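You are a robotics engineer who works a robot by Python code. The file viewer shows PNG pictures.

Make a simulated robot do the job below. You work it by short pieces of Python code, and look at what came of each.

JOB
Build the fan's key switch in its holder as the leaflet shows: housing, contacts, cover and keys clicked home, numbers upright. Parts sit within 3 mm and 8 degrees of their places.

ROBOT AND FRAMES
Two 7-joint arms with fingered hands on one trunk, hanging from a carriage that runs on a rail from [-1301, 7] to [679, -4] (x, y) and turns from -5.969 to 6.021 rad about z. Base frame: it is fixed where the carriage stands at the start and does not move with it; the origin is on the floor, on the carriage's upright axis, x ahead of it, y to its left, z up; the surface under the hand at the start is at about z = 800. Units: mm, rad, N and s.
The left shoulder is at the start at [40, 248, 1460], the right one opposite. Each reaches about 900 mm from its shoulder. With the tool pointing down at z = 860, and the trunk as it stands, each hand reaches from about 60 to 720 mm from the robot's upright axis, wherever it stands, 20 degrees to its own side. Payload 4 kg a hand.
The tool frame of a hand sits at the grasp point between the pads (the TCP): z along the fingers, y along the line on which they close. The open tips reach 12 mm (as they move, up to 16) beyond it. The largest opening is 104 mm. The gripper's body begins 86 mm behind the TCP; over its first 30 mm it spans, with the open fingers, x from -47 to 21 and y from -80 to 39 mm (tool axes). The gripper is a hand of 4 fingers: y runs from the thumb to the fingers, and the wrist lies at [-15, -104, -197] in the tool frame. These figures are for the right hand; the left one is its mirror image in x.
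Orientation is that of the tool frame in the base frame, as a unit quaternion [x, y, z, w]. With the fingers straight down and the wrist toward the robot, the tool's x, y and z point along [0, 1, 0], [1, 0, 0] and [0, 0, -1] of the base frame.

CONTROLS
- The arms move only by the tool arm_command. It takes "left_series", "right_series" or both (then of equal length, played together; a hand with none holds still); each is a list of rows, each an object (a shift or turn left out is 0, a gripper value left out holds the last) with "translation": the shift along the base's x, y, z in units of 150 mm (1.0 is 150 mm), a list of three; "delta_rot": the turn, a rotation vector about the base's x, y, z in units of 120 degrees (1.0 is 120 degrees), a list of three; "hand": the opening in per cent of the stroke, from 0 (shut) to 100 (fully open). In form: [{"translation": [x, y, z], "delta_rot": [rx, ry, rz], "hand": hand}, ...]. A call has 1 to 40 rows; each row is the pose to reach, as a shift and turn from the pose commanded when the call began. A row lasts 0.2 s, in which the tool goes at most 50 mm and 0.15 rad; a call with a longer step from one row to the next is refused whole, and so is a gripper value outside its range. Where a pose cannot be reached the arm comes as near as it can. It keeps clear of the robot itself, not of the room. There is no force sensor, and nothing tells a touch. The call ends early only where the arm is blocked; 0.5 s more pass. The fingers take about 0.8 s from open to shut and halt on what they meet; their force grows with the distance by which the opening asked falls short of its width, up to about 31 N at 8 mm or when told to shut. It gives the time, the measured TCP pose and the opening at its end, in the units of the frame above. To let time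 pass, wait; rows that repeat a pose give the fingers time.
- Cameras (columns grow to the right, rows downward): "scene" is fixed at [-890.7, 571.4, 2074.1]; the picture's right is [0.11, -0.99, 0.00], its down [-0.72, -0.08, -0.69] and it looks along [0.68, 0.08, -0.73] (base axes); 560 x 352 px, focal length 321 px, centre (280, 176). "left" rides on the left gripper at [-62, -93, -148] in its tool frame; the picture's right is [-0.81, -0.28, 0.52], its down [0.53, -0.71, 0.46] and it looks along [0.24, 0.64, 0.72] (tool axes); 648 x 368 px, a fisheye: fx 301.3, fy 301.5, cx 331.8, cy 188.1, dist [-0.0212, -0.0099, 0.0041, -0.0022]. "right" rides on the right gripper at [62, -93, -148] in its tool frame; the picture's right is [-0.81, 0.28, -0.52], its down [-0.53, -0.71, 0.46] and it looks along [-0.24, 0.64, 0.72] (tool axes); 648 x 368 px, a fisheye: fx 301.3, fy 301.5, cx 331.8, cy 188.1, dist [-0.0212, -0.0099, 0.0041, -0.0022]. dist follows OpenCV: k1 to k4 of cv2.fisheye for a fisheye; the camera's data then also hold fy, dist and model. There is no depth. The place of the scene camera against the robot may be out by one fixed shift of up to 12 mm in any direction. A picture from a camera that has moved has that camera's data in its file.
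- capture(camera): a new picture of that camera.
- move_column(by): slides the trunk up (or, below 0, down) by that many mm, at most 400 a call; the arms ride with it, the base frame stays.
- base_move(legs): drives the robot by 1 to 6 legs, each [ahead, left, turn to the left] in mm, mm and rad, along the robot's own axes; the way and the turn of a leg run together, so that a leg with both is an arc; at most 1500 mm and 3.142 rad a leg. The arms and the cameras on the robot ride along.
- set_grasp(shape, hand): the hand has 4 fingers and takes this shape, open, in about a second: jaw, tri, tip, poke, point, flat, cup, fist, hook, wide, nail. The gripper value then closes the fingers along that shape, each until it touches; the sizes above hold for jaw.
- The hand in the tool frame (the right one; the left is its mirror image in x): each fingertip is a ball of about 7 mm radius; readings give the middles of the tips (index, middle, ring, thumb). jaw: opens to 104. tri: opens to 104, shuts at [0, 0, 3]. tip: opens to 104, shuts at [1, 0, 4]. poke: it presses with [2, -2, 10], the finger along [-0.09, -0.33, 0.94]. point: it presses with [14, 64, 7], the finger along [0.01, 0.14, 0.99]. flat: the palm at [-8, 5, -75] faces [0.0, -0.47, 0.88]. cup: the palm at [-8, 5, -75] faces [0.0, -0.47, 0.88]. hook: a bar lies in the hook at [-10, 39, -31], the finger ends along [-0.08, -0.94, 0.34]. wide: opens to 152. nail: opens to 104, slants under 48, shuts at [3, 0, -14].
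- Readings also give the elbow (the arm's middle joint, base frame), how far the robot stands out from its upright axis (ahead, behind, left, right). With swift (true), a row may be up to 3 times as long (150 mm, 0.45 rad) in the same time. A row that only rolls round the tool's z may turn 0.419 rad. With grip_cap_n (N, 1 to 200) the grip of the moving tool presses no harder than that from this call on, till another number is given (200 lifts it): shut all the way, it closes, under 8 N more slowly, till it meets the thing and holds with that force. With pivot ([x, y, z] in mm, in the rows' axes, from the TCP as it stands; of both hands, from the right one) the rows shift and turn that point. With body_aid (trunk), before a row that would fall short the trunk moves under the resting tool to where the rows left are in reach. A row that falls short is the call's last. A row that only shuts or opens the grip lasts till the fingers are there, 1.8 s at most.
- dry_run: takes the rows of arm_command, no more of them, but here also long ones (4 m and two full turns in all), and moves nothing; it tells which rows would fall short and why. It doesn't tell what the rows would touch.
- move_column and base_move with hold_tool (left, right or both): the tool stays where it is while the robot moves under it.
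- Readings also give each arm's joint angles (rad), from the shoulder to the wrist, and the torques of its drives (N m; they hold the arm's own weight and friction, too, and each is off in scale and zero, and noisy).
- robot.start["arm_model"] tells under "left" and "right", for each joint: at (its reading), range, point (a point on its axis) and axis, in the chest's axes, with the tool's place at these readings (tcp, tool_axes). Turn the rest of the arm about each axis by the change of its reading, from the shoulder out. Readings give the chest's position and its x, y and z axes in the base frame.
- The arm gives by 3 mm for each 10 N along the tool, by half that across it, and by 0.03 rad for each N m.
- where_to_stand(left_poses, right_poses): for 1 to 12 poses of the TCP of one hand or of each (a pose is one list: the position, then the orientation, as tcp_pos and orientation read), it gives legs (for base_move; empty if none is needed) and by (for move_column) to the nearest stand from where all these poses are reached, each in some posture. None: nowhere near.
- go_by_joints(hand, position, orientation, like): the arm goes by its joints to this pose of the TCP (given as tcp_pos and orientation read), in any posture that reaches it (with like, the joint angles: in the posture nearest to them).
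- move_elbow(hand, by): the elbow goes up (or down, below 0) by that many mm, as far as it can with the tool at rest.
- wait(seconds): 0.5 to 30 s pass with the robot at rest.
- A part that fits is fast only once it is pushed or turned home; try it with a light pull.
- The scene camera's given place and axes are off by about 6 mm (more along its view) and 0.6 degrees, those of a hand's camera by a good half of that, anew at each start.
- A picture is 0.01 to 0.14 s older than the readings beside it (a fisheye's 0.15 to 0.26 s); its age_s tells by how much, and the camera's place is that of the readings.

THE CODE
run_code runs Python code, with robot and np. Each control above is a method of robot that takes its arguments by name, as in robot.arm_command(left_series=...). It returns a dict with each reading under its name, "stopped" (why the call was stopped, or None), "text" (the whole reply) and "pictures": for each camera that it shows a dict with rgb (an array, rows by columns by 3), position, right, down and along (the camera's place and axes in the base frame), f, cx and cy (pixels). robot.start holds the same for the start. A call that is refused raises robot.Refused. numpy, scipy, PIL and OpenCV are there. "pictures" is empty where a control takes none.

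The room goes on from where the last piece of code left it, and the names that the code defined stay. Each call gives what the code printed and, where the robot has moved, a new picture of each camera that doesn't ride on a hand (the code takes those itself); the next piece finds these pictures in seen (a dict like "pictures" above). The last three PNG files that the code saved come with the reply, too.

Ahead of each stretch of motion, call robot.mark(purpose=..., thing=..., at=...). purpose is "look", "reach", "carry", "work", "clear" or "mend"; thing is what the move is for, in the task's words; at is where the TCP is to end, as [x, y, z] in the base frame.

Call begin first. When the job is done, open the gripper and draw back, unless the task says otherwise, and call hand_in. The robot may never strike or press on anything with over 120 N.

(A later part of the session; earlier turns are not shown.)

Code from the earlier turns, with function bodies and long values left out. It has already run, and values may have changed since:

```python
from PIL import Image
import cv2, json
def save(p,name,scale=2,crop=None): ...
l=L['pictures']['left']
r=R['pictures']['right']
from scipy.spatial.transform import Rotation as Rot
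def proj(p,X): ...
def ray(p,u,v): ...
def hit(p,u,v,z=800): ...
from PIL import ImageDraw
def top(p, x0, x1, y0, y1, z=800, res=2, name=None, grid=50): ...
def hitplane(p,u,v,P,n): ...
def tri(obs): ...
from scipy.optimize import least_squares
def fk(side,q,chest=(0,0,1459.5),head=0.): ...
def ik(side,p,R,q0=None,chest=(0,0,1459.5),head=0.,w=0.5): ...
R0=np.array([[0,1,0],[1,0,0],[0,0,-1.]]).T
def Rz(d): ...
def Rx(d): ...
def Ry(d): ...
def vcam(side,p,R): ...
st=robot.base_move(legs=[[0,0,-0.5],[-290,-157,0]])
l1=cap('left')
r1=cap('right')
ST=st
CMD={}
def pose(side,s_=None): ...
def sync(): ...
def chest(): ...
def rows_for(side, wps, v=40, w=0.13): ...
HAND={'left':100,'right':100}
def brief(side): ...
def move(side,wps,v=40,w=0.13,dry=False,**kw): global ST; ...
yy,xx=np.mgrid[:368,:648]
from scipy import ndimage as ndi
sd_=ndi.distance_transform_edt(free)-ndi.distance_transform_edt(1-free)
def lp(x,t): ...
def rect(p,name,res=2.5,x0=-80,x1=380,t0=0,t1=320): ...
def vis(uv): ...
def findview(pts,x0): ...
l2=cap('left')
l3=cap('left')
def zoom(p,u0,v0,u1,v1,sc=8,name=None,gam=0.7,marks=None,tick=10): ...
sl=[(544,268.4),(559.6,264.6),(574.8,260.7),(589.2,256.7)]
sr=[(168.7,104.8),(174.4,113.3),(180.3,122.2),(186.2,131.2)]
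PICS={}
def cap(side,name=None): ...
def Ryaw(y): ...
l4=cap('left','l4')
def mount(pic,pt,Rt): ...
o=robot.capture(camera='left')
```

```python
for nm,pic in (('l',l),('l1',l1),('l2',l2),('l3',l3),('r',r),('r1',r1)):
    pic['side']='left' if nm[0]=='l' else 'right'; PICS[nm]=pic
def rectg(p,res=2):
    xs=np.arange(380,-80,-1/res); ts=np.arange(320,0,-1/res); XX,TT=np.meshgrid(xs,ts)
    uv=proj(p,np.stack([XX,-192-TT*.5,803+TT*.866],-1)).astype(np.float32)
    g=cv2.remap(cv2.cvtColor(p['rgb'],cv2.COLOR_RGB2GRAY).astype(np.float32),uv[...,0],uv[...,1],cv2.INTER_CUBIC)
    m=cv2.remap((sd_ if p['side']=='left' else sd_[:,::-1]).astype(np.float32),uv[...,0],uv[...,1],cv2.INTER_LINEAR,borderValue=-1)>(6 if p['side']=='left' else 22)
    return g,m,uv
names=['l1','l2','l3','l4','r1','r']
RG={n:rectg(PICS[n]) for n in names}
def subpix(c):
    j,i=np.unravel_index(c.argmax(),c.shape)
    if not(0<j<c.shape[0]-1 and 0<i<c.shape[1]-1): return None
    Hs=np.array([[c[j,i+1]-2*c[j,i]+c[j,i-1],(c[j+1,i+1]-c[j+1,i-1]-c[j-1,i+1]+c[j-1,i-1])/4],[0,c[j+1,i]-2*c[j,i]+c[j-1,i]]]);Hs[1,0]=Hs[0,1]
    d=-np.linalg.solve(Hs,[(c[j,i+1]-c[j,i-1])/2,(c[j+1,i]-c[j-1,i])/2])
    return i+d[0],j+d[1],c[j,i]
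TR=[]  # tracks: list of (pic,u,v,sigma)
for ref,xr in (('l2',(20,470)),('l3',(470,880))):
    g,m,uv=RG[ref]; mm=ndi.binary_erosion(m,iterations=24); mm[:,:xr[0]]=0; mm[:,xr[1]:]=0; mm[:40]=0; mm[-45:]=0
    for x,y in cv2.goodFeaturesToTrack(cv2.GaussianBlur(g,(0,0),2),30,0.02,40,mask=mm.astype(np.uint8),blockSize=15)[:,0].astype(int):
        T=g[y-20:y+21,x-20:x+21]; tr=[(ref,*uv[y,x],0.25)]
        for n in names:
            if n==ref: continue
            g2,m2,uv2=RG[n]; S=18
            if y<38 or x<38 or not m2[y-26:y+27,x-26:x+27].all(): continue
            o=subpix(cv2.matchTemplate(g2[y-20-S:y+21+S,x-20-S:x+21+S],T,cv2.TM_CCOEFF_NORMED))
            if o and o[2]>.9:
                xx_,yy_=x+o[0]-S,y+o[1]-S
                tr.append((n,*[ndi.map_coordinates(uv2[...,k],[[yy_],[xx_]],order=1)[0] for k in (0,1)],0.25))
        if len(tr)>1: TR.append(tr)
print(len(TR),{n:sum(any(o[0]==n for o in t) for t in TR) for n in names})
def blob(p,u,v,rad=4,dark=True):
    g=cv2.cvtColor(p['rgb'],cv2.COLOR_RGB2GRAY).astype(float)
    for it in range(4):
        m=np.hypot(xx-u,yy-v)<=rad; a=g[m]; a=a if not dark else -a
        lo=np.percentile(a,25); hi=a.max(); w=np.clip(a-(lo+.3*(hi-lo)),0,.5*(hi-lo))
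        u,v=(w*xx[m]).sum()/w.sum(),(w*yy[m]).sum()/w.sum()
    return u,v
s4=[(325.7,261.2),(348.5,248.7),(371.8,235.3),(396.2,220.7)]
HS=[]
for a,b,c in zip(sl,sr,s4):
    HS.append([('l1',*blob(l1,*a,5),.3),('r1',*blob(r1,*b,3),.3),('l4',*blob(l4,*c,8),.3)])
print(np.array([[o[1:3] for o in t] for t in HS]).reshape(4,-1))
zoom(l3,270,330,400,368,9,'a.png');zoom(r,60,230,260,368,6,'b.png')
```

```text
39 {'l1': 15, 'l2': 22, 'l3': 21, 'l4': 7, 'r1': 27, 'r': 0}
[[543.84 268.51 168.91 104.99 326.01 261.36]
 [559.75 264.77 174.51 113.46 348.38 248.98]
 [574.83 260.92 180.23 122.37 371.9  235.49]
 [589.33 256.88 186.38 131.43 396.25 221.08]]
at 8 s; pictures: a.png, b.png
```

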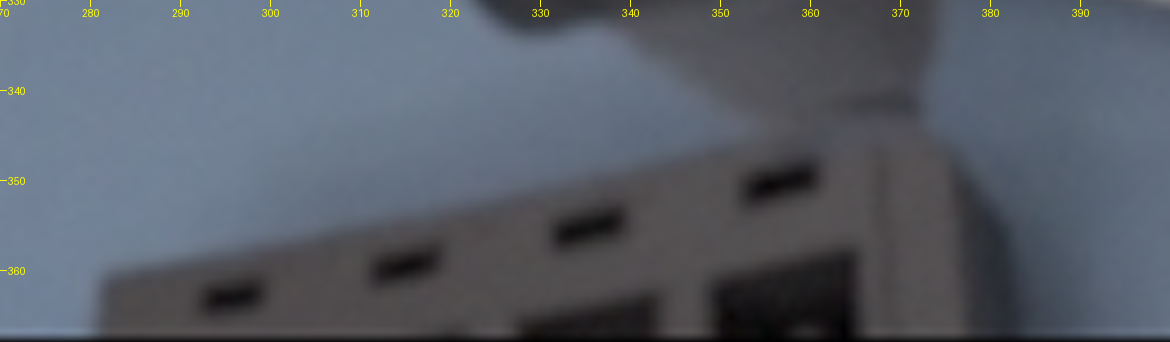

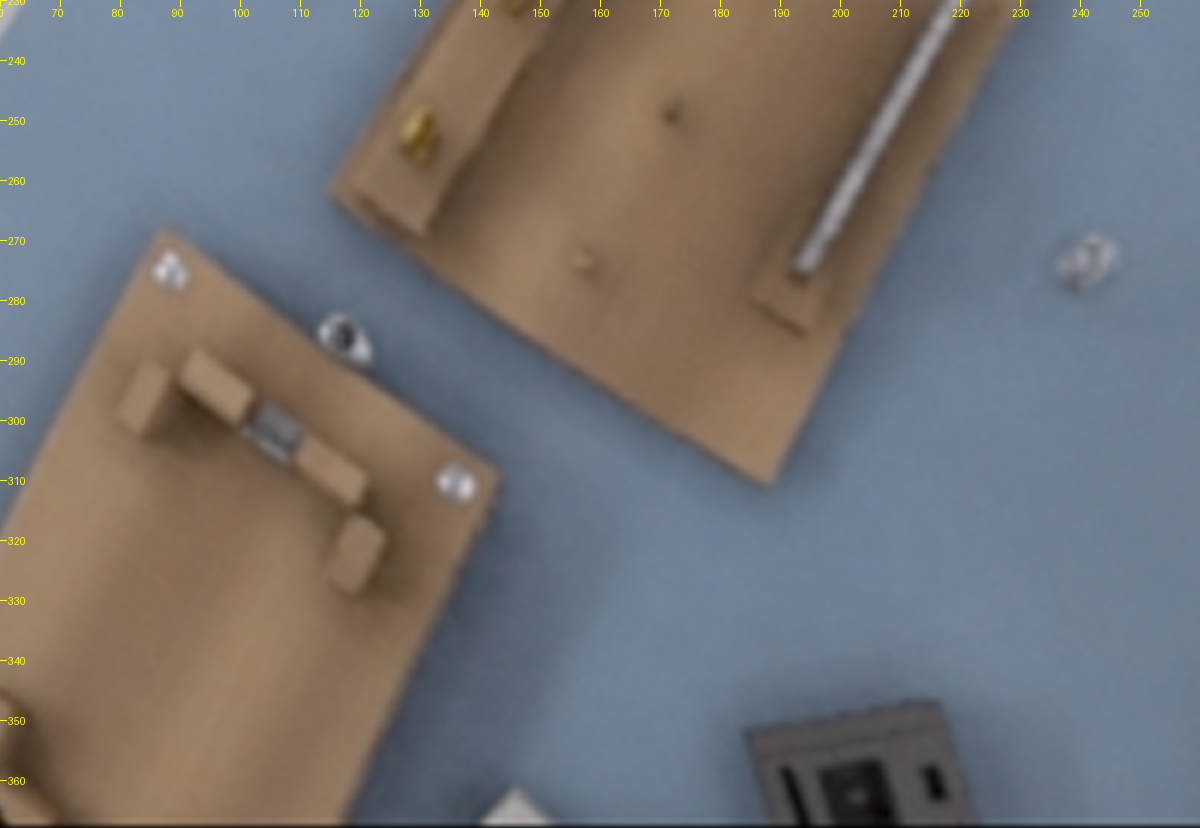

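```python
for t,c in zip(HS,[(295.7,363),(315,359.4),(335.3,355.3),(356.7,350.3)]): t.append(('l3',*blob(l3,*c,5),.3))
HS[0].append(('r',215.7,360.5,.3))
MAN=[[('r',88.7,275,.4),('r1',72.8,87.4,.4)],[('r',136,310.6,.4),('r1',109,92,.4),('l1',486.3,352.8,.4)],
 [('l',1175/2-.25,511/2-.25,.6),('r',376/2-.25,269/2-.25,.6),('l1',659/2-.25,507/2-.25,.6),('r1',239/2-.25,23/2-.25,.6)],
 [('l',1241/2-.25,449/2-.25,.6),('r',440/2-.25,312/2-.25,.6),('r1',287/2-.25,31/2-.25,.6)],
 [('l',1237/2-.25,200/2-.25,.6),('r',646/2-.25,303/2-.25,.6),('l1',660/2-.25,296/2-.25,.6)],
 [('l',1271/2-.25,235/2-.25,.6),('r',632/2-.25,331/2-.25,.6),('l1',689/2-.25,308/2-.25,.6)],
 [('r',601/2-.25,398/2-.25,.6),('l1',758/2-.25,340/2-.25,.6)]]
TIPOBS=[('left',(-5.9,58.5,2.9),317,173.5),('left',(11,59.2,3.6),299.5,185.7),('left',(-6.1,42.3,4.9),323.7,190.7),('left',(11.1,43,3.9),304,202.6),
        ('right',(6,58.2,2.9),342.4,176),('right',(-11.2,59,3.6),360.4,188.2)]
NOM={}
for sd,ps in (('left',[(l,pose('left',robot.start)),(l1,pose('left',st)),(l4,(l4['tp'],l4['tR']))]),('right',[(r,pose('right',robot.start)),(r1,pose('right',st))])):
    ms=[mount(p,*q) for p,q in ps]; NOM[sd]=(np.mean([m[0] for m in ms],0),Rot.from_matrix([m[1] for m in ms]).mean().as_matrix())
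DM={'left':np.zeros(6),'right':np.zeros(6)}; DP={}
def camR(p): return np.stack([p['right'],p['down'],p['along']],1)
def corr(p,dm=None,dp=None):
    dm=DM[p['side']] if dm is None else dm
    d=dm+(0 if dp is None else dp); Rc=camR(p); o=dict(p); o['position']=p['position']+Rc@d[:3]
    Rc=Rc@Rot.from_rotvec(d[3:]/1000).as_matrix(); o['right'],o['down'],o['along']=Rc.T; return o
def toolcam(sd,dm=None):
    o=dict(l); o['side']=sd; o['position']=NOM[sd][0]; o['right'],o['down'],o['along']=NOM[sd][1].T; return corr(o,dm)
from scipy.sparse import lil_matrix
def BA(tracks,sp=0.3,sr=1.0,tipsig=1.0):
    nms=sorted({o[0] for t in tracks for o in t}); n=len(nms)
    X0=np.array([tri([(corr(PICS[o[0]]),o[1],o[2]) for o in t])[0] for t in tracks])
    ob={nm:np.array([(i,o[1],o[2],o[3]) for i,t in enumerate(tracks) for o in t if o[0]==nm]) for nm in nms}
    def f(x,show=False):
        dm={'left':x[:6],'right':x[6:12]}; dp=x[12:12+6*n].reshape(n,6); X=x[12+6*n:].reshape(-1,3); res=[]
        for k,nm in enumerate(nms):
            c=corr(PICS[nm],dm[PICS[nm]['side']],dp[k]); o=ob[nm]; e=proj(c,X[o[:,0].astype(int)])-o[:,1:3]
            if show: print(nm,len(o),'rms',np.sqrt((e**2).mean()).round(2),dp[k])
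            res.append((e/o[:,3:4]).ravel())
        for sd,P,u,v in TIPOBS:
            e=proj(toolcam(sd,dm[sd]),np.array(P))-[u,v]; res.append(e/tipsig)
            if show: print('tip',sd,e)
        res.append((dp/[sp,sp,sp,sr,sr,sr]).ravel()); res.append(x[:12]/np.tile([2.5,2.5,2.5,4,4,4],2))
        return np.concatenate(res)
    o=least_squares(f,np.r_[DM['left'],DM['right'],np.zeros(6*n),X0.ravel()],loss='soft_l1',f_scale=2,x_scale='jac')
    f(o.x,True); cov=np.linalg.inv(o.jac.T@o.jac); print('cost',o.cost,'dm',o.x[:12],'\nsd',np.sqrt(np.diag(cov))[:12])
    DM['left'],DM['right']=o.x[:6],o.x[6:12]
    for k,nm in enumerate(nms): DP[nm]=o.x[12+6*k:18+6*k]
    return o.x[12+6*n:].reshape(-1,3)
X=BA(HS+MAN+TR); print(X[:11])
```

```text
l 4 rms 0.23 [ 0.01 -0.09  0.02  0.26 -0.09 -0.35]
l1 24 rms 5.7 [ 0.37 -0.19 -0.23  5.77  0.36  0.57]
l2 22 rms 0.15 [-1.13 -0.1  -3.8  -8.03 -0.46 -9.66]
l3 25 rms 0.12 [-1.03  0.39  2.37 -0.4  -3.57  6.38]
l4 11 rms 0.18 [ 1.93  0.01  0.21 -0.17  2.17 -0.42]
r 8 rms 0.57 [ 0.02  0.03  0.26 -0.19  0.41 -0.24]
r1 35 rms 0.18 [ 0.23  0.12 -0.3  -0.5   0.46  0.24]
tip left [0.25 0.26]
tip left [0.02 0.01]
tip left [0.89 0.3 ]
tip left [ 0.24 -0.38]
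tip right [-1.02 -0.66]
tip right [-1.08 -0.76]
cost 330.40526205239416 dm [  1.07  -0.48   0.22 -12.37  -1.    -4.94   0.75  -1.06  -1.8   -5.14   5.73  -0.66] 
sd [0.5  0.67 1.03 2.98 1.76 1.74 0.94 0.76 1.15 2.25 2.93 1.62]
[[ 215.25 -119.39  815.57]
 [ 197.9  -133.24  815.38]
 [ 180.48 -147.12  815.15]
 [ 163.01 -160.99  815.1 ]
 [ 222.54   84.71  816.94]
 [ 221.47    3.73  818.16]
 [ 510.59   89.76  803.61]
 [ 510.71   21.2   805.38]
 [ 654.25 -138.57  813.51]
 [ 610.43 -138.29  813.47]
 [ 528.24 -140.39  805.09]]
at 8 s; pictures: none, as the robot has not moved
```

```python
for i,t in enumerate(HS+MAN): print(i,tri([(corr(PICS[o[0]]),o[1],o[2]) for o in t]))
for i,t in enumerate(TR[::3]): print(i,[o[0] for o in t],tri([(corr(PICS[o[0]]),o[1],o[2]) for o in t]))
```

```text
0 (array([ 215.19, -119.05,  815.09]), [array([ 0.4, -0.9]), array([-0.2,  0.4]), array([3.3, 0.6]), array([-2.8, -0.8]), array([-0. , -0.5])])
1 (array([ 198.  , -133.01,  814.68]), [array([-0.1, -1. ]), array([-0.2,  0.4]), array([3.4, 0.4]), array([-2.9, -0.7])])
2 (array([ 180.52, -146.94,  814.4 ]), [array([-0.1, -1. ]), array([-0. ,  0.4]), array([3.6, 0.4]), array([-3.1, -0.4])])
3 (array([ 163.02, -160.87,  814.37]), [array([-0.1, -0.9]), array([0. , 0.5]), array([3.5, 0.4]), array([-3.3, -0.3])])
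4 (array([222.41,  84.86, 817.22]), [array([0.1, 0.1]), array([-0.1, -0. ])])
5 (array([221.01,   4.28, 818.66]), [array([-0.2, -0. ]), array([-0.5,  0. ]), array([ 0.4, -1.1])])
6 (array([510.04,  74.12, 803.69]), [array([ 8.4, -7.4]), array([7.7, 6.9]), array([-16.6,  23.5]), array([5.6, 1.2])])
7 (array([510.65,  21.17, 804.41]), [array([-0.4,  0.1]), array([0.2, 1.1]), array([-0.1, -0.6])])
8 (array([ 652.95, -136.72,  814.04]), [array([-0.1,  0.7]), array([-1.3, -0.2]), array([ 0.1, -1.9])])
9 (array([ 609.49, -136.63,  813.89]), [array([-0. ,  0.3]), array([-0.9, -0.1]), array([ 0.1, -1.2])])
10 (array([ 564.9 , -151.6 ,  755.53]), [array([-0.,  0.]), array([-0., -0.])])
0 ['l2', 'l3'] (array([ 287.11, -346.42, 1049.41]), [array([-0.5, -0.9]), array([0.3, 0.6])])
1 ['l2', 'l1', 'r1'] (array([ 253.81, -289.53,  955.29]), [array([-0.3,  0.7]), array([ 0.3, -0.6]), array([-0.2,  0. ])])
2 ['l2', 'l1', 'l4', 'r1'] (array([ 235.5 , -235.4 ,  863.84]), [array([1., 2.]), array([-0.1, -1.4]), array([1.3, 0.4]), array([ 0. , -0.8])])
3 ['l2', 'r1'] (array([ 189.36, -319.22, 1002.18]), [array([-0.7, -0.8]), array([-0.3,  0.4])])
4 ['l2', 'l1', 'l4'] (array([ 150.99, -245.04,  878.65]), [array([ 2.4, -0.5]), array([-0.7, -0.9]), array([-0.6,  1.1])])
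5 ['l2', 'l1'] (array([ 197.7 , -273.04,  931.78]), [array([ 0.3, -0.2]), array([-0.2,  0. ])])
6 ['l2', 'r1'] (array([ 209.97, -314.5 ,  995.1 ]), [array([-0.5, -0.5]), array([-0.2,  0.3])])
7 ['l2', 'l1', 'r1'] (array([ 249.37, -304.19,  979.71]), [array([-0.7,  0.3]), array([ 0.4, -0.3]), array([-0.1,  0.2])])
8 ['l3', 'r1'] (array([ 145.19, -290.13,  960.96]), [array([-0.9, -0.4]), array([-0. ,  0.6])])
9 ['l3', 'r1'] (array([ 104.6 , -317.72, 1007.69]), [array([-0.6, -0.3]), array([-0. ,  0.5])])
10 ['l3', 'r1'] (array([  -5.33, -241.33,  877.48]), [array([-0.7, -0.9]), array([-0.4,  0.5])])
11 ['l3', 'r1'] (array([  11.88, -275.88,  935.01]), [array([-0.7, -0.6]), array([-0.2,  0.5])])
12 ['l3', 'r1'] (array([ 114.05, -278.3 ,  941.1 ]), [array([-1. , -0.5]), array([-0.1,  0.7])])
at 8 s; pictures: none, as the robot has not moved
```

```python
l5=cap('left','l5'); print(l5['position'],l5['age_s'],l4['age_s'],l5['right'],l4['right'])
for c in s4: print(np.array(blob(l5,*c,8))-blob(l4,*c,8))
o=robot.dry_run(left_series=[{'translation':[0,0,0]}]); print(o['text'])
```

```text
[  72.3  -90.3 1019.7] 0.217 0.217 [-0.81 -0.29 -0.52] [-0.81 -0.29 -0.52]
[-0.01  0.02]
[0.01 0.03]
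[0. 0.]
[0.01 0.  ]
every row is in reach
left fingertips at the last pose, as now bent (base frame): [[201.0, -160.0, 866.0], [215.0, -151.0, 867.0], [227.0, -141.0, 871.0], [153.0, -90.0, 868.0]]
at 8 s; pictures: scene
```

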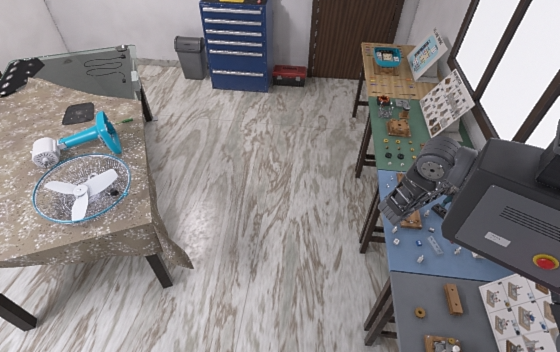

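```python
def wait(t=0.5):
    global ST
    ST=robot.wait(seconds=t)
wait(); brief('left')
l5=cap('left','l5'); print(l5['position'],l5['age_s'],l5['right'],ST['left_fingertips'])
for c in s4: print(np.array(blob(l5,*c,8))-blob(l4,*c,8))
print(mount(l5,l5['tp'],l5['tR'])[0])
```

```text
left t 8.9 pos [ 178.4 -123.1  870.9] err [-1.1  0.4  0.9] roterr [ 0.15 -0.07 -0.02] open 73.8 stopped None q [0.063, 0.209, -0.393, 1.463, 0.251, -0.799, -0.054] chestz 1459.9
[  72.2  -90.3 1019.4] 0.226 [-0.81 -0.29 -0.52] [[-6.1, 41.9, 4.9], [11.1, 43.3, 3.9], [27.6, 42.8, -0.5], [-0.3, -42.6, 3.2]]
[-0.   -0.11]
[ 0.17 -0.29]
[ 0.11 -0.32]
[ 0.09 -0.43]
[ -62.66  -91.73 -148.55]
at 9 s; pictures: scene
```

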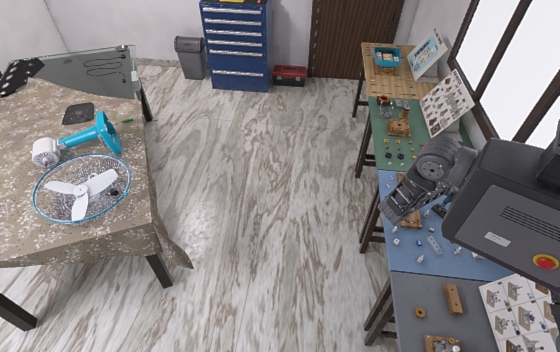

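```python
MAN[2]=[o for o in MAN[2] if o[0]!='l1']; MAN=MAN[:6]
X=BA(HS+MAN+TR,sp=1.5,sr=4,tipsig=1); print(X[:10])
X=BA(HS+MAN+TR,sp=0.3,sr=1,tipsig=100); print(X[:10])
```

```text
l 4 rms 0.11 [-0.26 -0.32  0.33  0.73 -1.27 -0.99]
l1 22 rms 0.09 [ 0.99 -0.43 -0.35  3.83  0.16 -0.1 ]
l2 22 rms 0.06 [ -1.77  -2.57  -4.64 -18.61   1.65  -7.8 ]
l3 25 rms 0.04 [-1.32  2.08  3.3   0.11 -5.21  6.43]
l4 11 rms 0.07 [ 1.7   0.23  0.64 -0.85  1.16 -0.98]
r 7 rms 0.12 [ 0.34  0.24  0.59 -2.79  1.23 -0.09]
r1 35 rms 0.09 [ 0.05  0.52 -0.64 -1.17  1.64  0.39]
tip left [-0.02  0.25]
tip left [-0.27  0.1 ]
tip left [0.66 0.27]
tip left [-0.03 -0.3 ]
tip right [-0.06 -0.16]
tip right [ 0.02 -0.18]
cost 31.016802089776128 dm [ 1.28  0.63  0.93 -7.36 -1.28 -2.85  0.75 -0.85 -0.17 -2.2   2.78  0.18] 
sd [0.65 0.82 1.69 3.64 2.6  2.81 0.91 0.83 1.68 3.1  3.39 2.91]
[[ 215.68 -119.23  815.9 ]
 [ 198.1  -132.92  816.1 ]
 [ 180.74 -146.63  815.92]
 [ 163.35 -160.33  815.9 ]
 [ 223.14   84.6   816.9 ]
 [ 222.04    3.62  818.25]
 [ 511.65   92.25  805.21]
 [ 511.9    21.75  804.03]
 [ 655.37 -139.22  811.94]
 [ 611.48 -138.9   811.8 ]]
l 4 rms 0.14 [-0.03 -0.06  0.03  0.22 -0.17 -0.3 ]
l1 22 rms 0.17 [ 0.21 -0.19 -0.45  6.46  0.87  0.48]
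l2 22 rms 0.15 [ -0.52  -0.14  -0.96  -7.04  -0.22 -11.72]
l3 25 rms 0.12 [-0.35  0.37  4.27 -0.51 -2.34  5.85]
l4 11 rms 0.19 [ 1.12  0.01  0.25 -0.08  1.55 -0.29]
r 7 rms 0.3 [ 0.    0.01  0.21 -0.19  0.16 -0.1 ]
r1 35 rms 0.17 [ 0.06 -0.02 -0.26 -0.07  0.16  0.17]
tip left [-0.03  8.77]
tip left [-0.13  8.29]
tip left [0.63 9.02]
tip left [0.14 8.11]
tip right [-10.51  -0.96]
tip right [-10.44  -1.18]
cost 136.34331629072437 dm [ 0.64 -5.93 -1.14 -9.02  1.98 -3.45  7.51 -0.67 -3.81 -4.67  6.65  1.2 ] 
sd [1.29 1.32 1.21 3.32 2.05 2.11 1.68 1.53 1.35 2.54 3.51 2.01]
[[ 215.91 -124.52  818.91]
 [ 198.46 -138.36  818.73]
 [ 180.94 -152.23  818.47]
 [ 163.36 -166.09  818.4 ]
 [ 223.51   80.59  820.12]
 [ 222.55   -1.    821.21]
 [ 513.1    87.39  809.46]
 [ 513.31   16.6   808.25]
 [ 657.14 -145.34  815.87]
 [ 613.09 -144.96  815.82]]
at 9 s; pictures: none, as the robot has not moved
```

```python
X=BA(HS+MAN+TR,sp=1.5,sr=4,tipsig=1)
def view(p,O,yaw,z,ax=(-60,60),ay=(-35,35),res=10,name=None,grid=10,gam=0.6,marks=None,Rm=None):
    # plane view in a frame at O turned by yaw; picture right = -x(local), up = -y(local)
    xs=np.arange(ax[1],ax[0],-1/res); ys=np.arange(ay[0],ay[1],1/res); XX,YY=np.meshgrid(xs,ys)
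    Rm=Rz(yaw) if Rm is None else Rm
    P=np.stack([XX,YY,0*XX],-1)@Rm.T+[O[0],O[1],z]
    uv=proj(p,P).astype(np.float32)
    im=cv2.remap(p['rgb'].astype(np.float32)/255,uv[...,0],uv[...,1],cv2.INTER_CUBIC)
    I=Image.fromarray((np.clip(im,0,1)**gam*255).astype(np.uint8)); D=ImageDraw.Draw(I)
    for x in np.arange(np.ceil(ax[0]/grid)*grid,ax[1]+.1,grid):
        for y in np.arange(np.ceil(ay[0]/grid)*grid,ay[1]+.1,grid):
            a,b=(ax[1]-x)*res,(y-ay[0])*res; D.line([a-2,b,a+2,b],fill=(255,255,0)); D.line([a,b-2,a,b+2],fill=(255,255,0))
        D.text(((ax[1]-x)*res-6,0),'%g'%x,fill=(255,0,0))
    for y in np.arange(np.ceil(ay[0]/grid)*grid,ay[1]+.1,grid): D.text((0,(y-ay[0])*res-5),'%g'%y,fill=(255,0,0))
    if marks is not None:
        for x,y in marks:
            a,b=(ax[1]-x)*res,(y-ay[0])*res; D.line([a-5,b,a+5,b],fill=(0,255,0)); D.line([a,b-5,a,b+5],fill=(0,255,0))
    if name: I.save(name)
    return I
c5=corr(l5); S=np.array([hit(c5,*blob(l5,*c,8),816) for c in s4]); print(S,np.linalg.norm(np.diff(S,axis=0),axis=1))
d=S[0]-S[3]; hy=np.degrees(np.arctan2(d[1],d[0])); print(hy)
O=S.mean(0)+Rz(hy)@[0,18,0]; print(O)
view(c5,O,hy,816,name='a.png')
c1=corr(l1,dp=DP['l1']); view(c1,O,hy,816,name='b.png')
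```

```text
l 4 rms 0.11 [-0.26 -0.32  0.33  0.73 -1.27 -0.99]
l1 22 rms 0.09 [ 0.99 -0.43 -0.35  3.83  0.16 -0.1 ]
l2 22 rms 0.06 [ -1.77  -2.57  -4.64 -18.61   1.65  -7.8 ]
l3 25 rms 0.04 [-1.32  2.08  3.3   0.11 -5.21  6.43]
l4 11 rms 0.07 [ 1.7   0.23  0.64 -0.85  1.16 -0.98]
r 7 rms 0.12 [ 0.34  0.24  0.59 -2.79  1.23 -0.09]
r1 35 rms 0.09 [ 0.05  0.52 -0.64 -1.17  1.64  0.39]
tip left [-0.02  0.25]
tip left [-0.27  0.1 ]
tip left [0.66 0.27]
tip left [-0.03 -0.3 ]
tip right [-0.06 -0.16]
tip right [ 0.02 -0.18]
cost 31.016802089531236 dm [ 1.28  0.63  0.93 -7.36 -1.28 -2.85  0.75 -0.85 -0.17 -2.2   2.78  0.18] 
sd [0.65 0.82 1.69 3.64 2.6  2.81 0.91 0.83 1.68 3.1  3.39 2.91]
[[ 217.81 -119.29  816.  ]
 [ 200.16 -133.13  816.  ]
 [ 182.7  -146.87  816.  ]
 [ 165.19 -160.72  816.  ]] [22.43 22.21 22.32]
38.213601371647776
[ 180.33 -125.86  816.  ]
at 9 s; pictures: a.png, b.png
```

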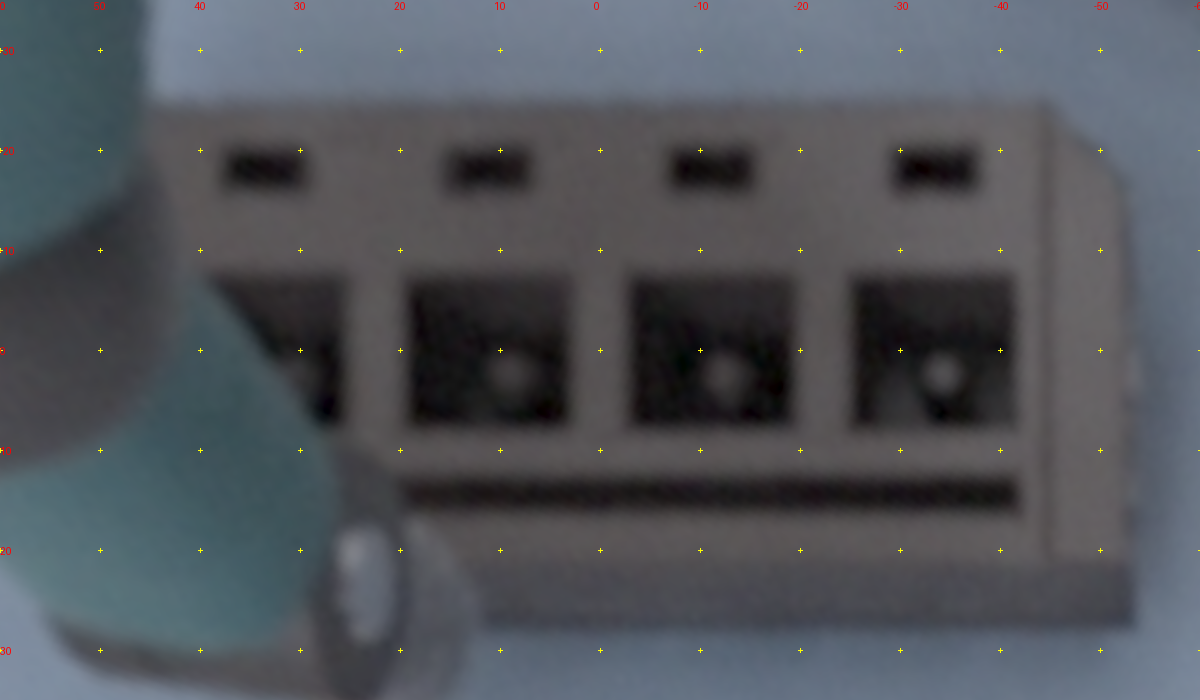

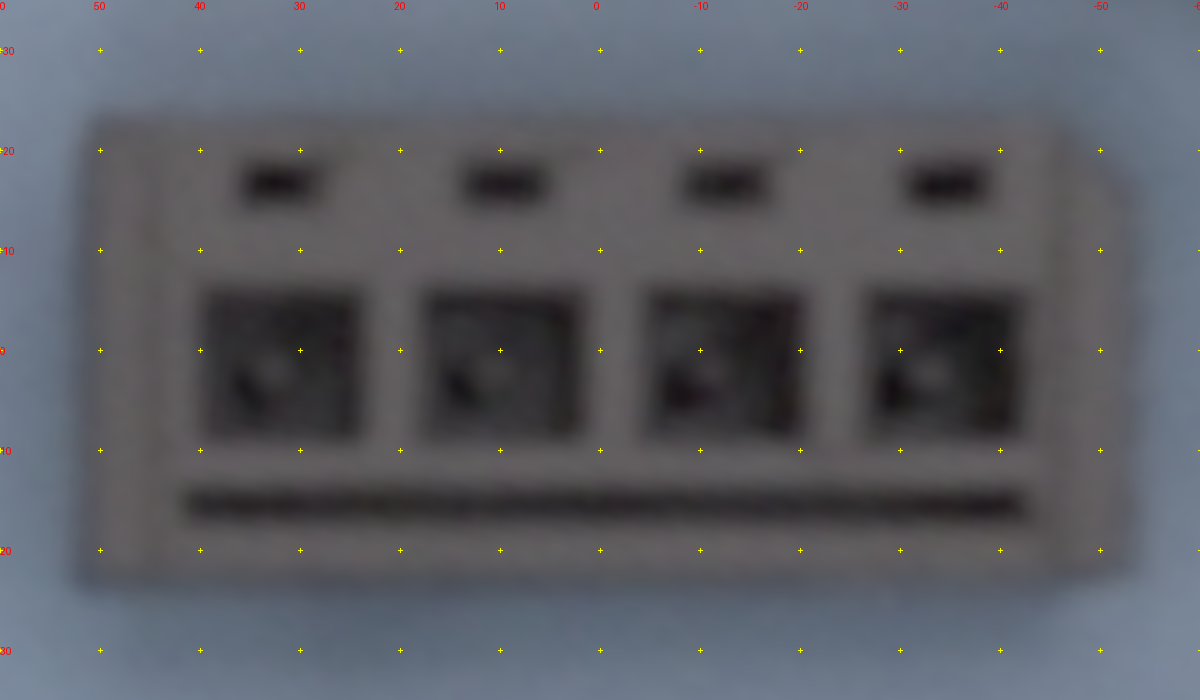

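```python
def path_rows(side,wps,v=40,w=0.13,vend=3.,acc=14.):
    # wps: (p,R[,hand[,vmax]]) ; eased polyline, rows every 0.2 s
    p0,Rs=CMD[side]; p,R=p0,Rs; segs=[]; h=HAND[side]
    for wp in wps:
        p1=p if wp[0] is None else np.array(wp[0],float); R1=R if wp[1] is None else wp[1]
        h1=wp[2] if len(wp)>2 and wp[2] is not None else None
        vm=wp[3] if len(wp)>3 else v
        rv=Rot.from_matrix(R1@R.T).as_rotvec(); Ls=max(np.linalg.norm(p1-p),np.linalg.norm(rv)/w*v,1e-3)
        segs.append((p,R,p1-p,rv,Ls,h1,vm)); p,R=p1,R1
        if h1 is not None: h=h1
    cum=np.r_[0,np.cumsum([s_[4] for s_ in segs])]; ss=np.linspace(0,cum[-1],2001); idx=np.clip(np.searchsorted(cum,ss,side='right')-1,0,len(segs)-1)
    vv=np.array([segs[i][6] for i in idx],float); ds=ss[1]
    vv[0]=min(vv[0],8); vv[-1]=min(vv[-1],0.5)
    for i in range(1,len(ss)): vv[i]=min(vv[i],np.sqrt(vv[i-1]**2+2*acc*1.3*ds))
    for i in range(len(ss)-2,-1,-1): vv[i]=min(vv[i],np.sqrt(vv[i+1]**2+2*acc*ds))
    tt=np.r_[0,np.cumsum(ds/((vv[1:]+vv[:-1])/2))]; n=max(1,int(np.ceil(tt[-1])))
    rows=[]
    for t in np.linspace(0,tt[-1],n+1)[1:]:
        s1=np.interp(t,tt,ss); i=int(np.clip(np.searchsorted(cum,s1-1e-9)-1,0,len(segs)-1)); a,Ra,dp,rv,Ls,h1,_=segs[i]; f=(s1-cum[i])/Ls
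        pp=a+dp*f; RR=Rot.from_rotvec(rv*f).as_matrix()@Ra
        row={'translation':((pp-p0)/150).tolist(),'delta_rot':(Rot.from_matrix(RR@Rs.T).as_rotvec()/np.radians(120)).tolist()}
        hh=[s_[5] for s_ in segs[:i+1] if s_[5] is not None]
        if hh: row['hand']=float(hh[-1])
        rows.append(row)
    return rows,p,R,h
def go(side,wps,grip=None,v=40,dry=False,hold=0,**kw):
    global ST
    rows,p,R,h=path_rows(side,wps,v)
    for i in range(hold): rows.append(dict(rows[-1]))
    if grip is not None: rows.append(dict(rows[-1],hand=float(grip))); h=grip
    if dry: print(len(rows),robot.dry_run(**{side+'_series':rows})['text']); return
    ST=robot.arm_command(**{side+'_series':rows},**kw); CMD[side]=(p,R); HAND[side]=h; brief(side)
    if ST['stopped']: print(ST['text'])
def hand(side,h,**kw):
    global ST
    ST=robot.arm_command(**{side+'_series':[{'hand':float(h)}]},**kw); HAND[side]=h; brief(side); print(ST[side+'_fingertips'])
Hc=np.array([181,-127,0.]); g=Hc+Rz(hy)@[-5,0,814.5]
go('left',[(g+[0,0,25],Ryaw(hy-90)),(g,None,None,15)],grip=0)
print(ST['left_fingertips'])
l6=cap('left','l6'); zoom(l6,230,120,520,368,4,'a.png',marks=proj(toolcam('left'),l6['tips']))
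```

```text
left t 13.2 pos [ 176.8 -130.5  816. ] err [-0.27 -0.41  1.5 ] roterr [ 0.15 -0.07  0.07] open 0.1 stopped None q [0.133, 0.204, -0.487, 1.237, 0.258, -0.627, -0.01] chestz 1459.7
[[-5.2, 3.6, 4.5], [11.1, 3.4, 3.1], [26.8, 4.2, 0.2], [0.1, -5.7, 2.9]]
at 13 s; pictures: scene, a.png
```

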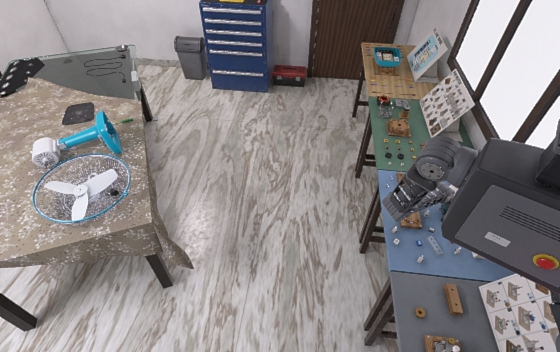

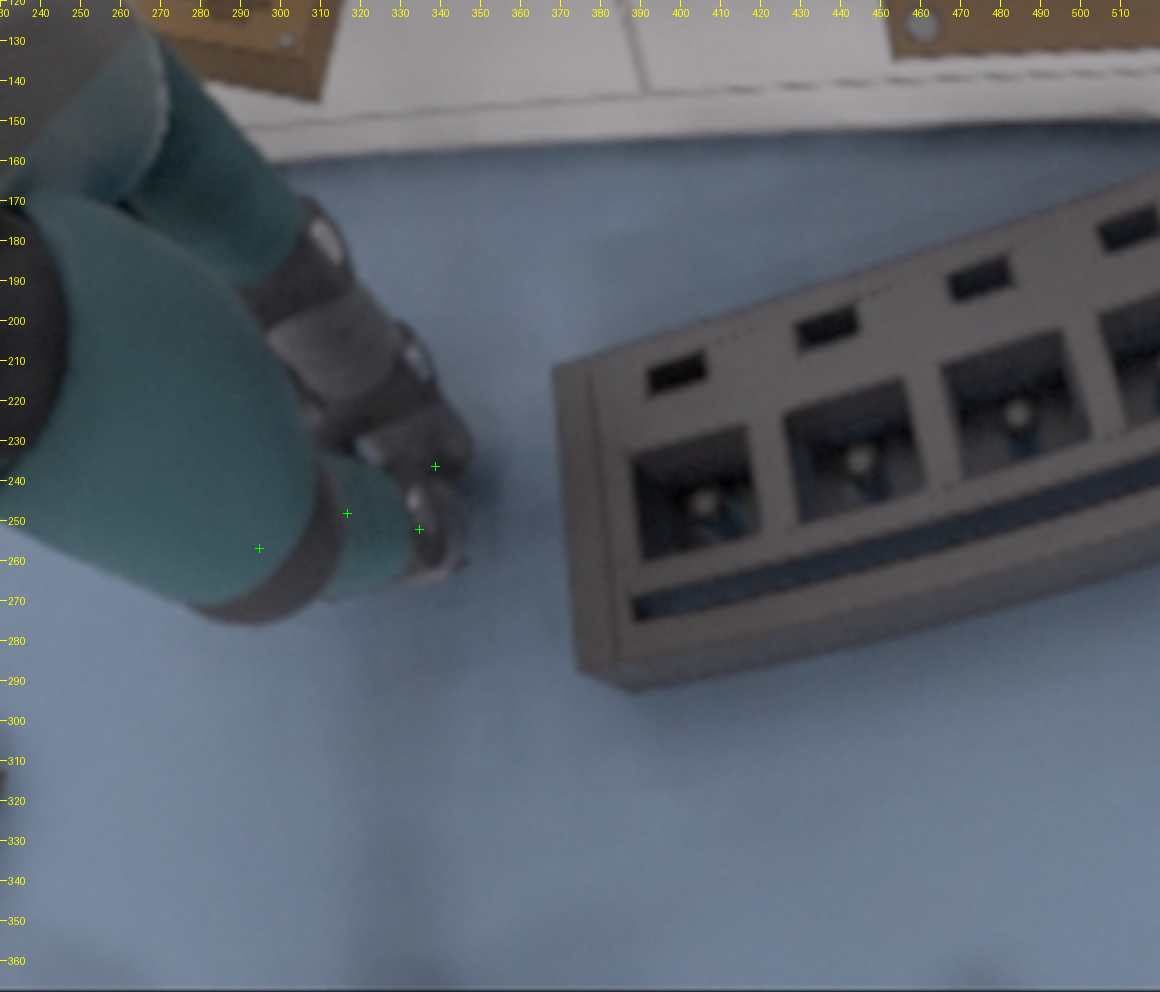

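```python
r2=cap('right','r2'); save(l6,'l.png'); zoom(r2,10,70,230,300,5,'b.png')
top(corr(l6),0,240,-220,-40,z=816,res=5,name='a.png',grid=20)
print(ST['text'])
```

```text
clock: 13.2
left_tcp_pos: [176.8, -130.5, 816.0]
left_orientation: [0.945, 0.328, 0.001, -0.001]
left_opening: 0.1
left_shape: jaw
left_fingertips: [[-5.2, 3.6, 4.5], [11.1, 3.4, 3.1], [26.8, 4.2, 0.2], [0.1, -5.7, 2.9]]
left_joint angles: [0.133, 0.204, -0.487, 1.237, 0.258, -0.627, -0.01]
left_joint torques: [11.04, -0.72, 1.69, 7.43, 0.11, 0.56, 0.0]
left_elbow: [-86.3, 213.6, 1146.2]
right_tcp_pos: [-111.9, -234.5, 1085.6]
right_orientation: [0.861, 0.509, 0.001, 0.0]
right_opening: 103.7
right_shape: jaw
right_fingertips: [[6.0, 57.9, 3.0], [-11.3, 58.6, 3.7], [-28.0, 59.0, -0.2], [-0.1, -58.7, 1.5]]
right_joint angles: [-0.501, 0.148, -0.565, 2.51, -0.457, -1.424, 0.452]
right_joint torques: [0.05, -1.94, -0.09, 7.22, -0.17, 0.69, 0.09]
right_elbow: [-542.7, -196.8, 1163.6]
left joints allow a turn about the tool's z of: [1.396, -0.698]
trunk travel left (down, up): [-582.0, 181.0]
robot x, y, heading: [-326.1, -1.6, -0.502]
stands out: [556.0, 170.0, 375.0, 357.0]
chest position: [-326.5, 0.1, 1459.7]
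chest axes: [[0.8761, -0.4821, 0.0], [0.4821, 0.8761, 0.0], [0.0, 0.0, 1.0]]
at 14 s; pictures: l.png, b.png, a.png
```

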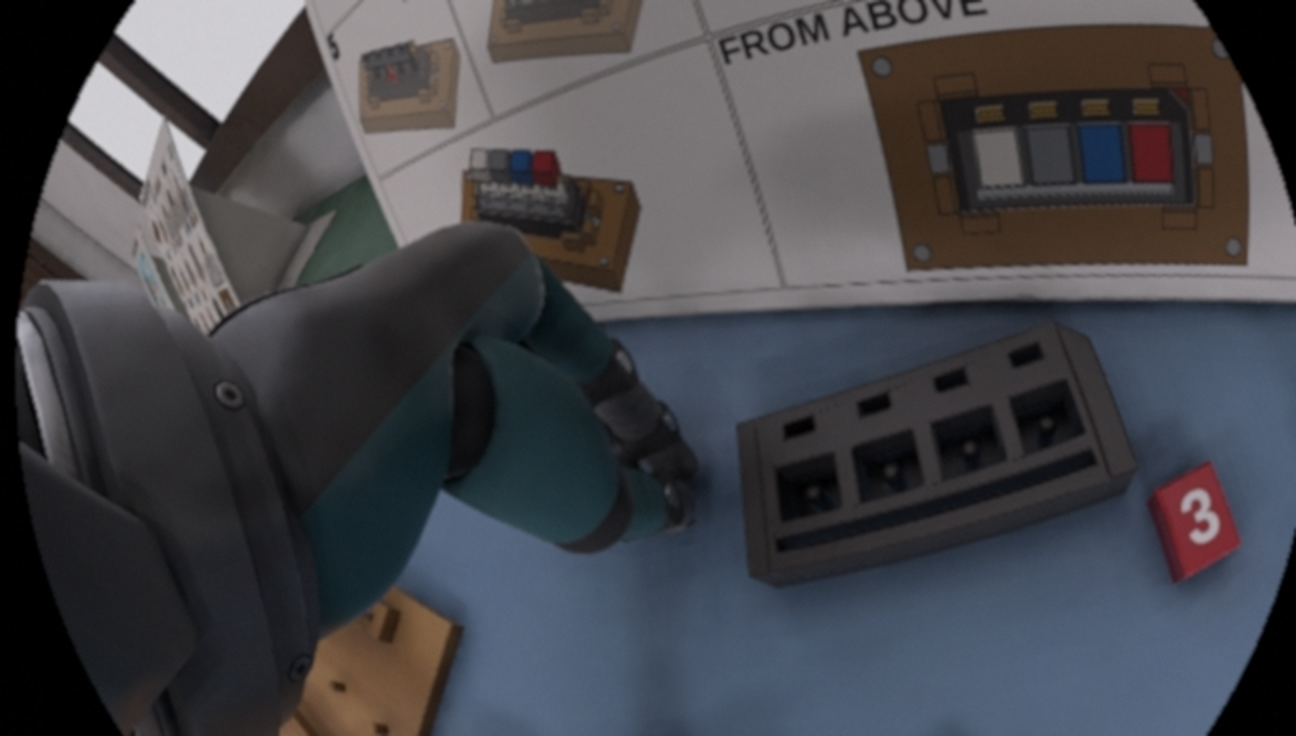

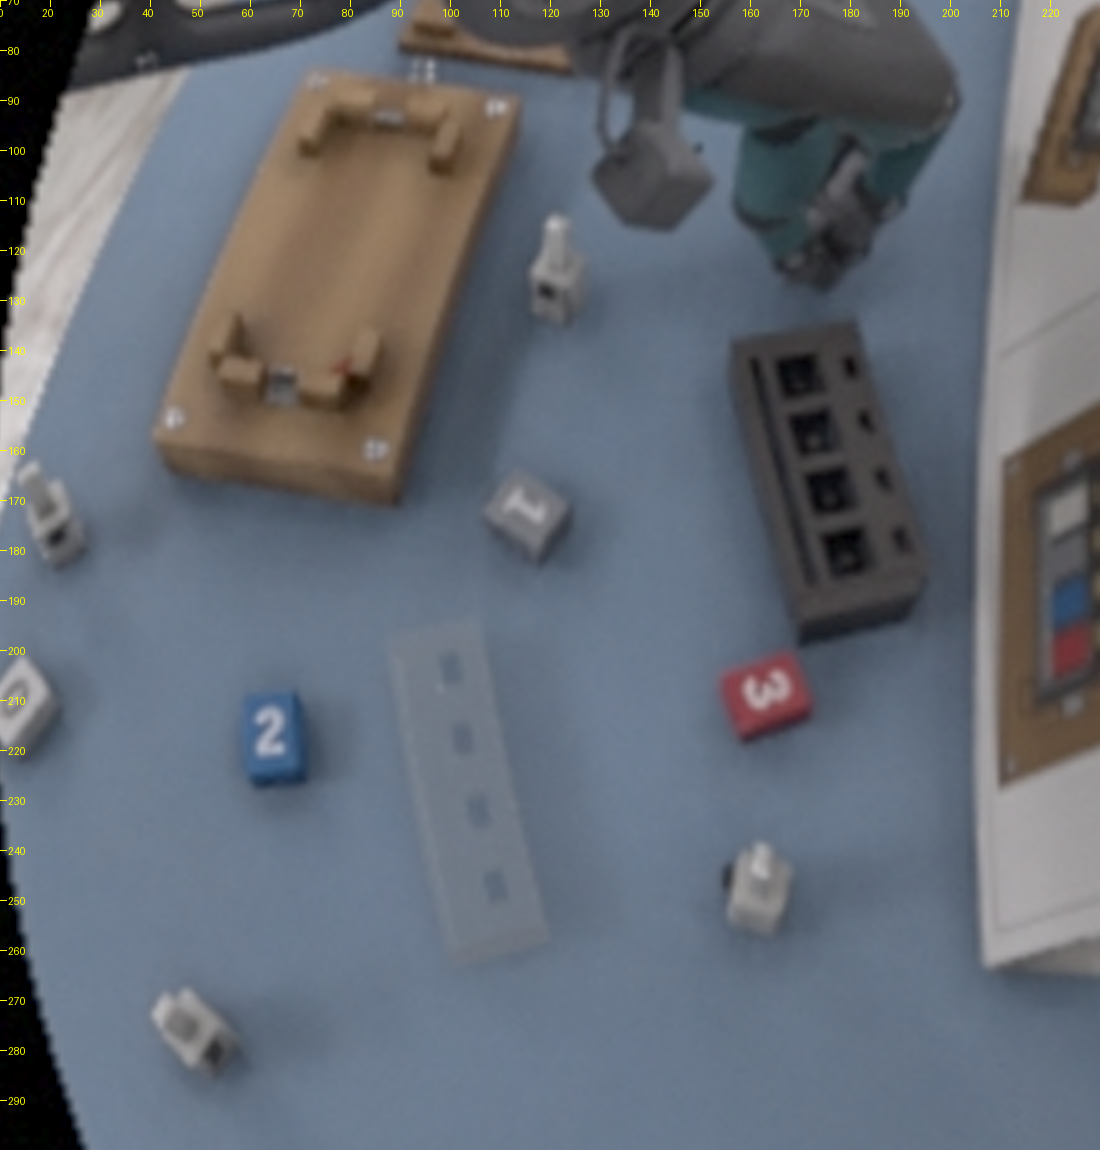

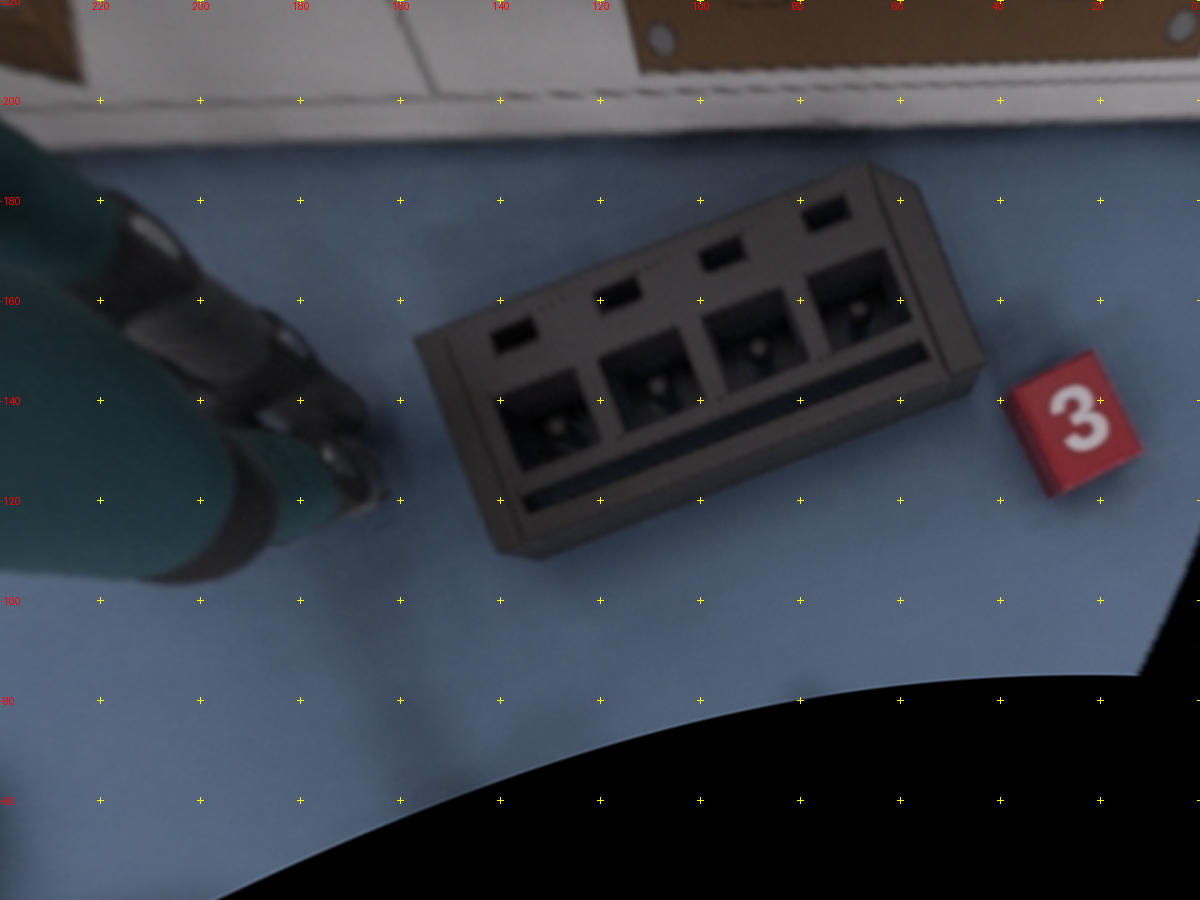

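```python
def shape(side,sh):
    global ST
    ST=robot.set_grasp(shape=sh,hand=side); HAND[side]=100; brief(side); print(ST[side+'_fingertips'])
c6=corr(l6); s6=[(399,213),(436.5,201.5),(475,189.3),(512.5,177)]
S=np.array([hit(c6,*blob(l6,*c,12),816) for c in s6]); print(S,np.linalg.norm(np.diff(S,axis=0),axis=1))
d=S[0]-S[3]; hy=np.degrees(np.arctan2(d[1],d[0])); Hc=S.mean(0)+Rz(hy)@[0,16,0]; print(hy,Hc)
robot.mark(purpose='mend',thing='housing',at=[Hc[0],Hc[1],814])
go('left',[(CMD['left'][0]+[0,0,30],None),([Hc[0],Hc[1],850],Ryaw(hy-90))])
shape('left','tri')
l7=cap('left','l7'); zoom(l7,230,120,520,368,4,'a.png',marks=proj(toolcam('left'),l7['tips']))
view(corr(l7),Hc,hy,816,name='b.png',ay=(-55,45))
```

```text
[[ 137.15 -152.89  816.  ]
 [ 116.32 -161.05  816.  ]
 [  95.57 -169.13  816.  ]
 [  74.86 -177.17  816.  ]] [22.36 22.27 22.22]
21.28969388580296 [ 100.17 -150.15  816.  ]
left t 15.5 pos [ 100.1 -149.9  852. ] err [-0.07  0.25  2.  ] roterr [ 0.04 -0.23  0.14] open 0.1 stopped None q [0.07, 0.302, -0.627, 1.484, 0.394, -0.73, -0.176] chestz 1459.7
left t 16.4 pos [ 100.2 -149.8  852.1] err [0.03 0.35 2.1 ] roterr [ 0.04 -0.23  0.14] open 98.0 stopped None q [0.07, 0.302, -0.627, 1.484, 0.394, -0.73, -0.175] chestz 1459.7
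[[-9.1, 55.5, 3.8], [9.1, 57.9, 4.4], [24.1, -9.9, -51.6], [0.6, -55.4, 1.9]]
at 17 s; pictures: scene, a.png, b.png
```

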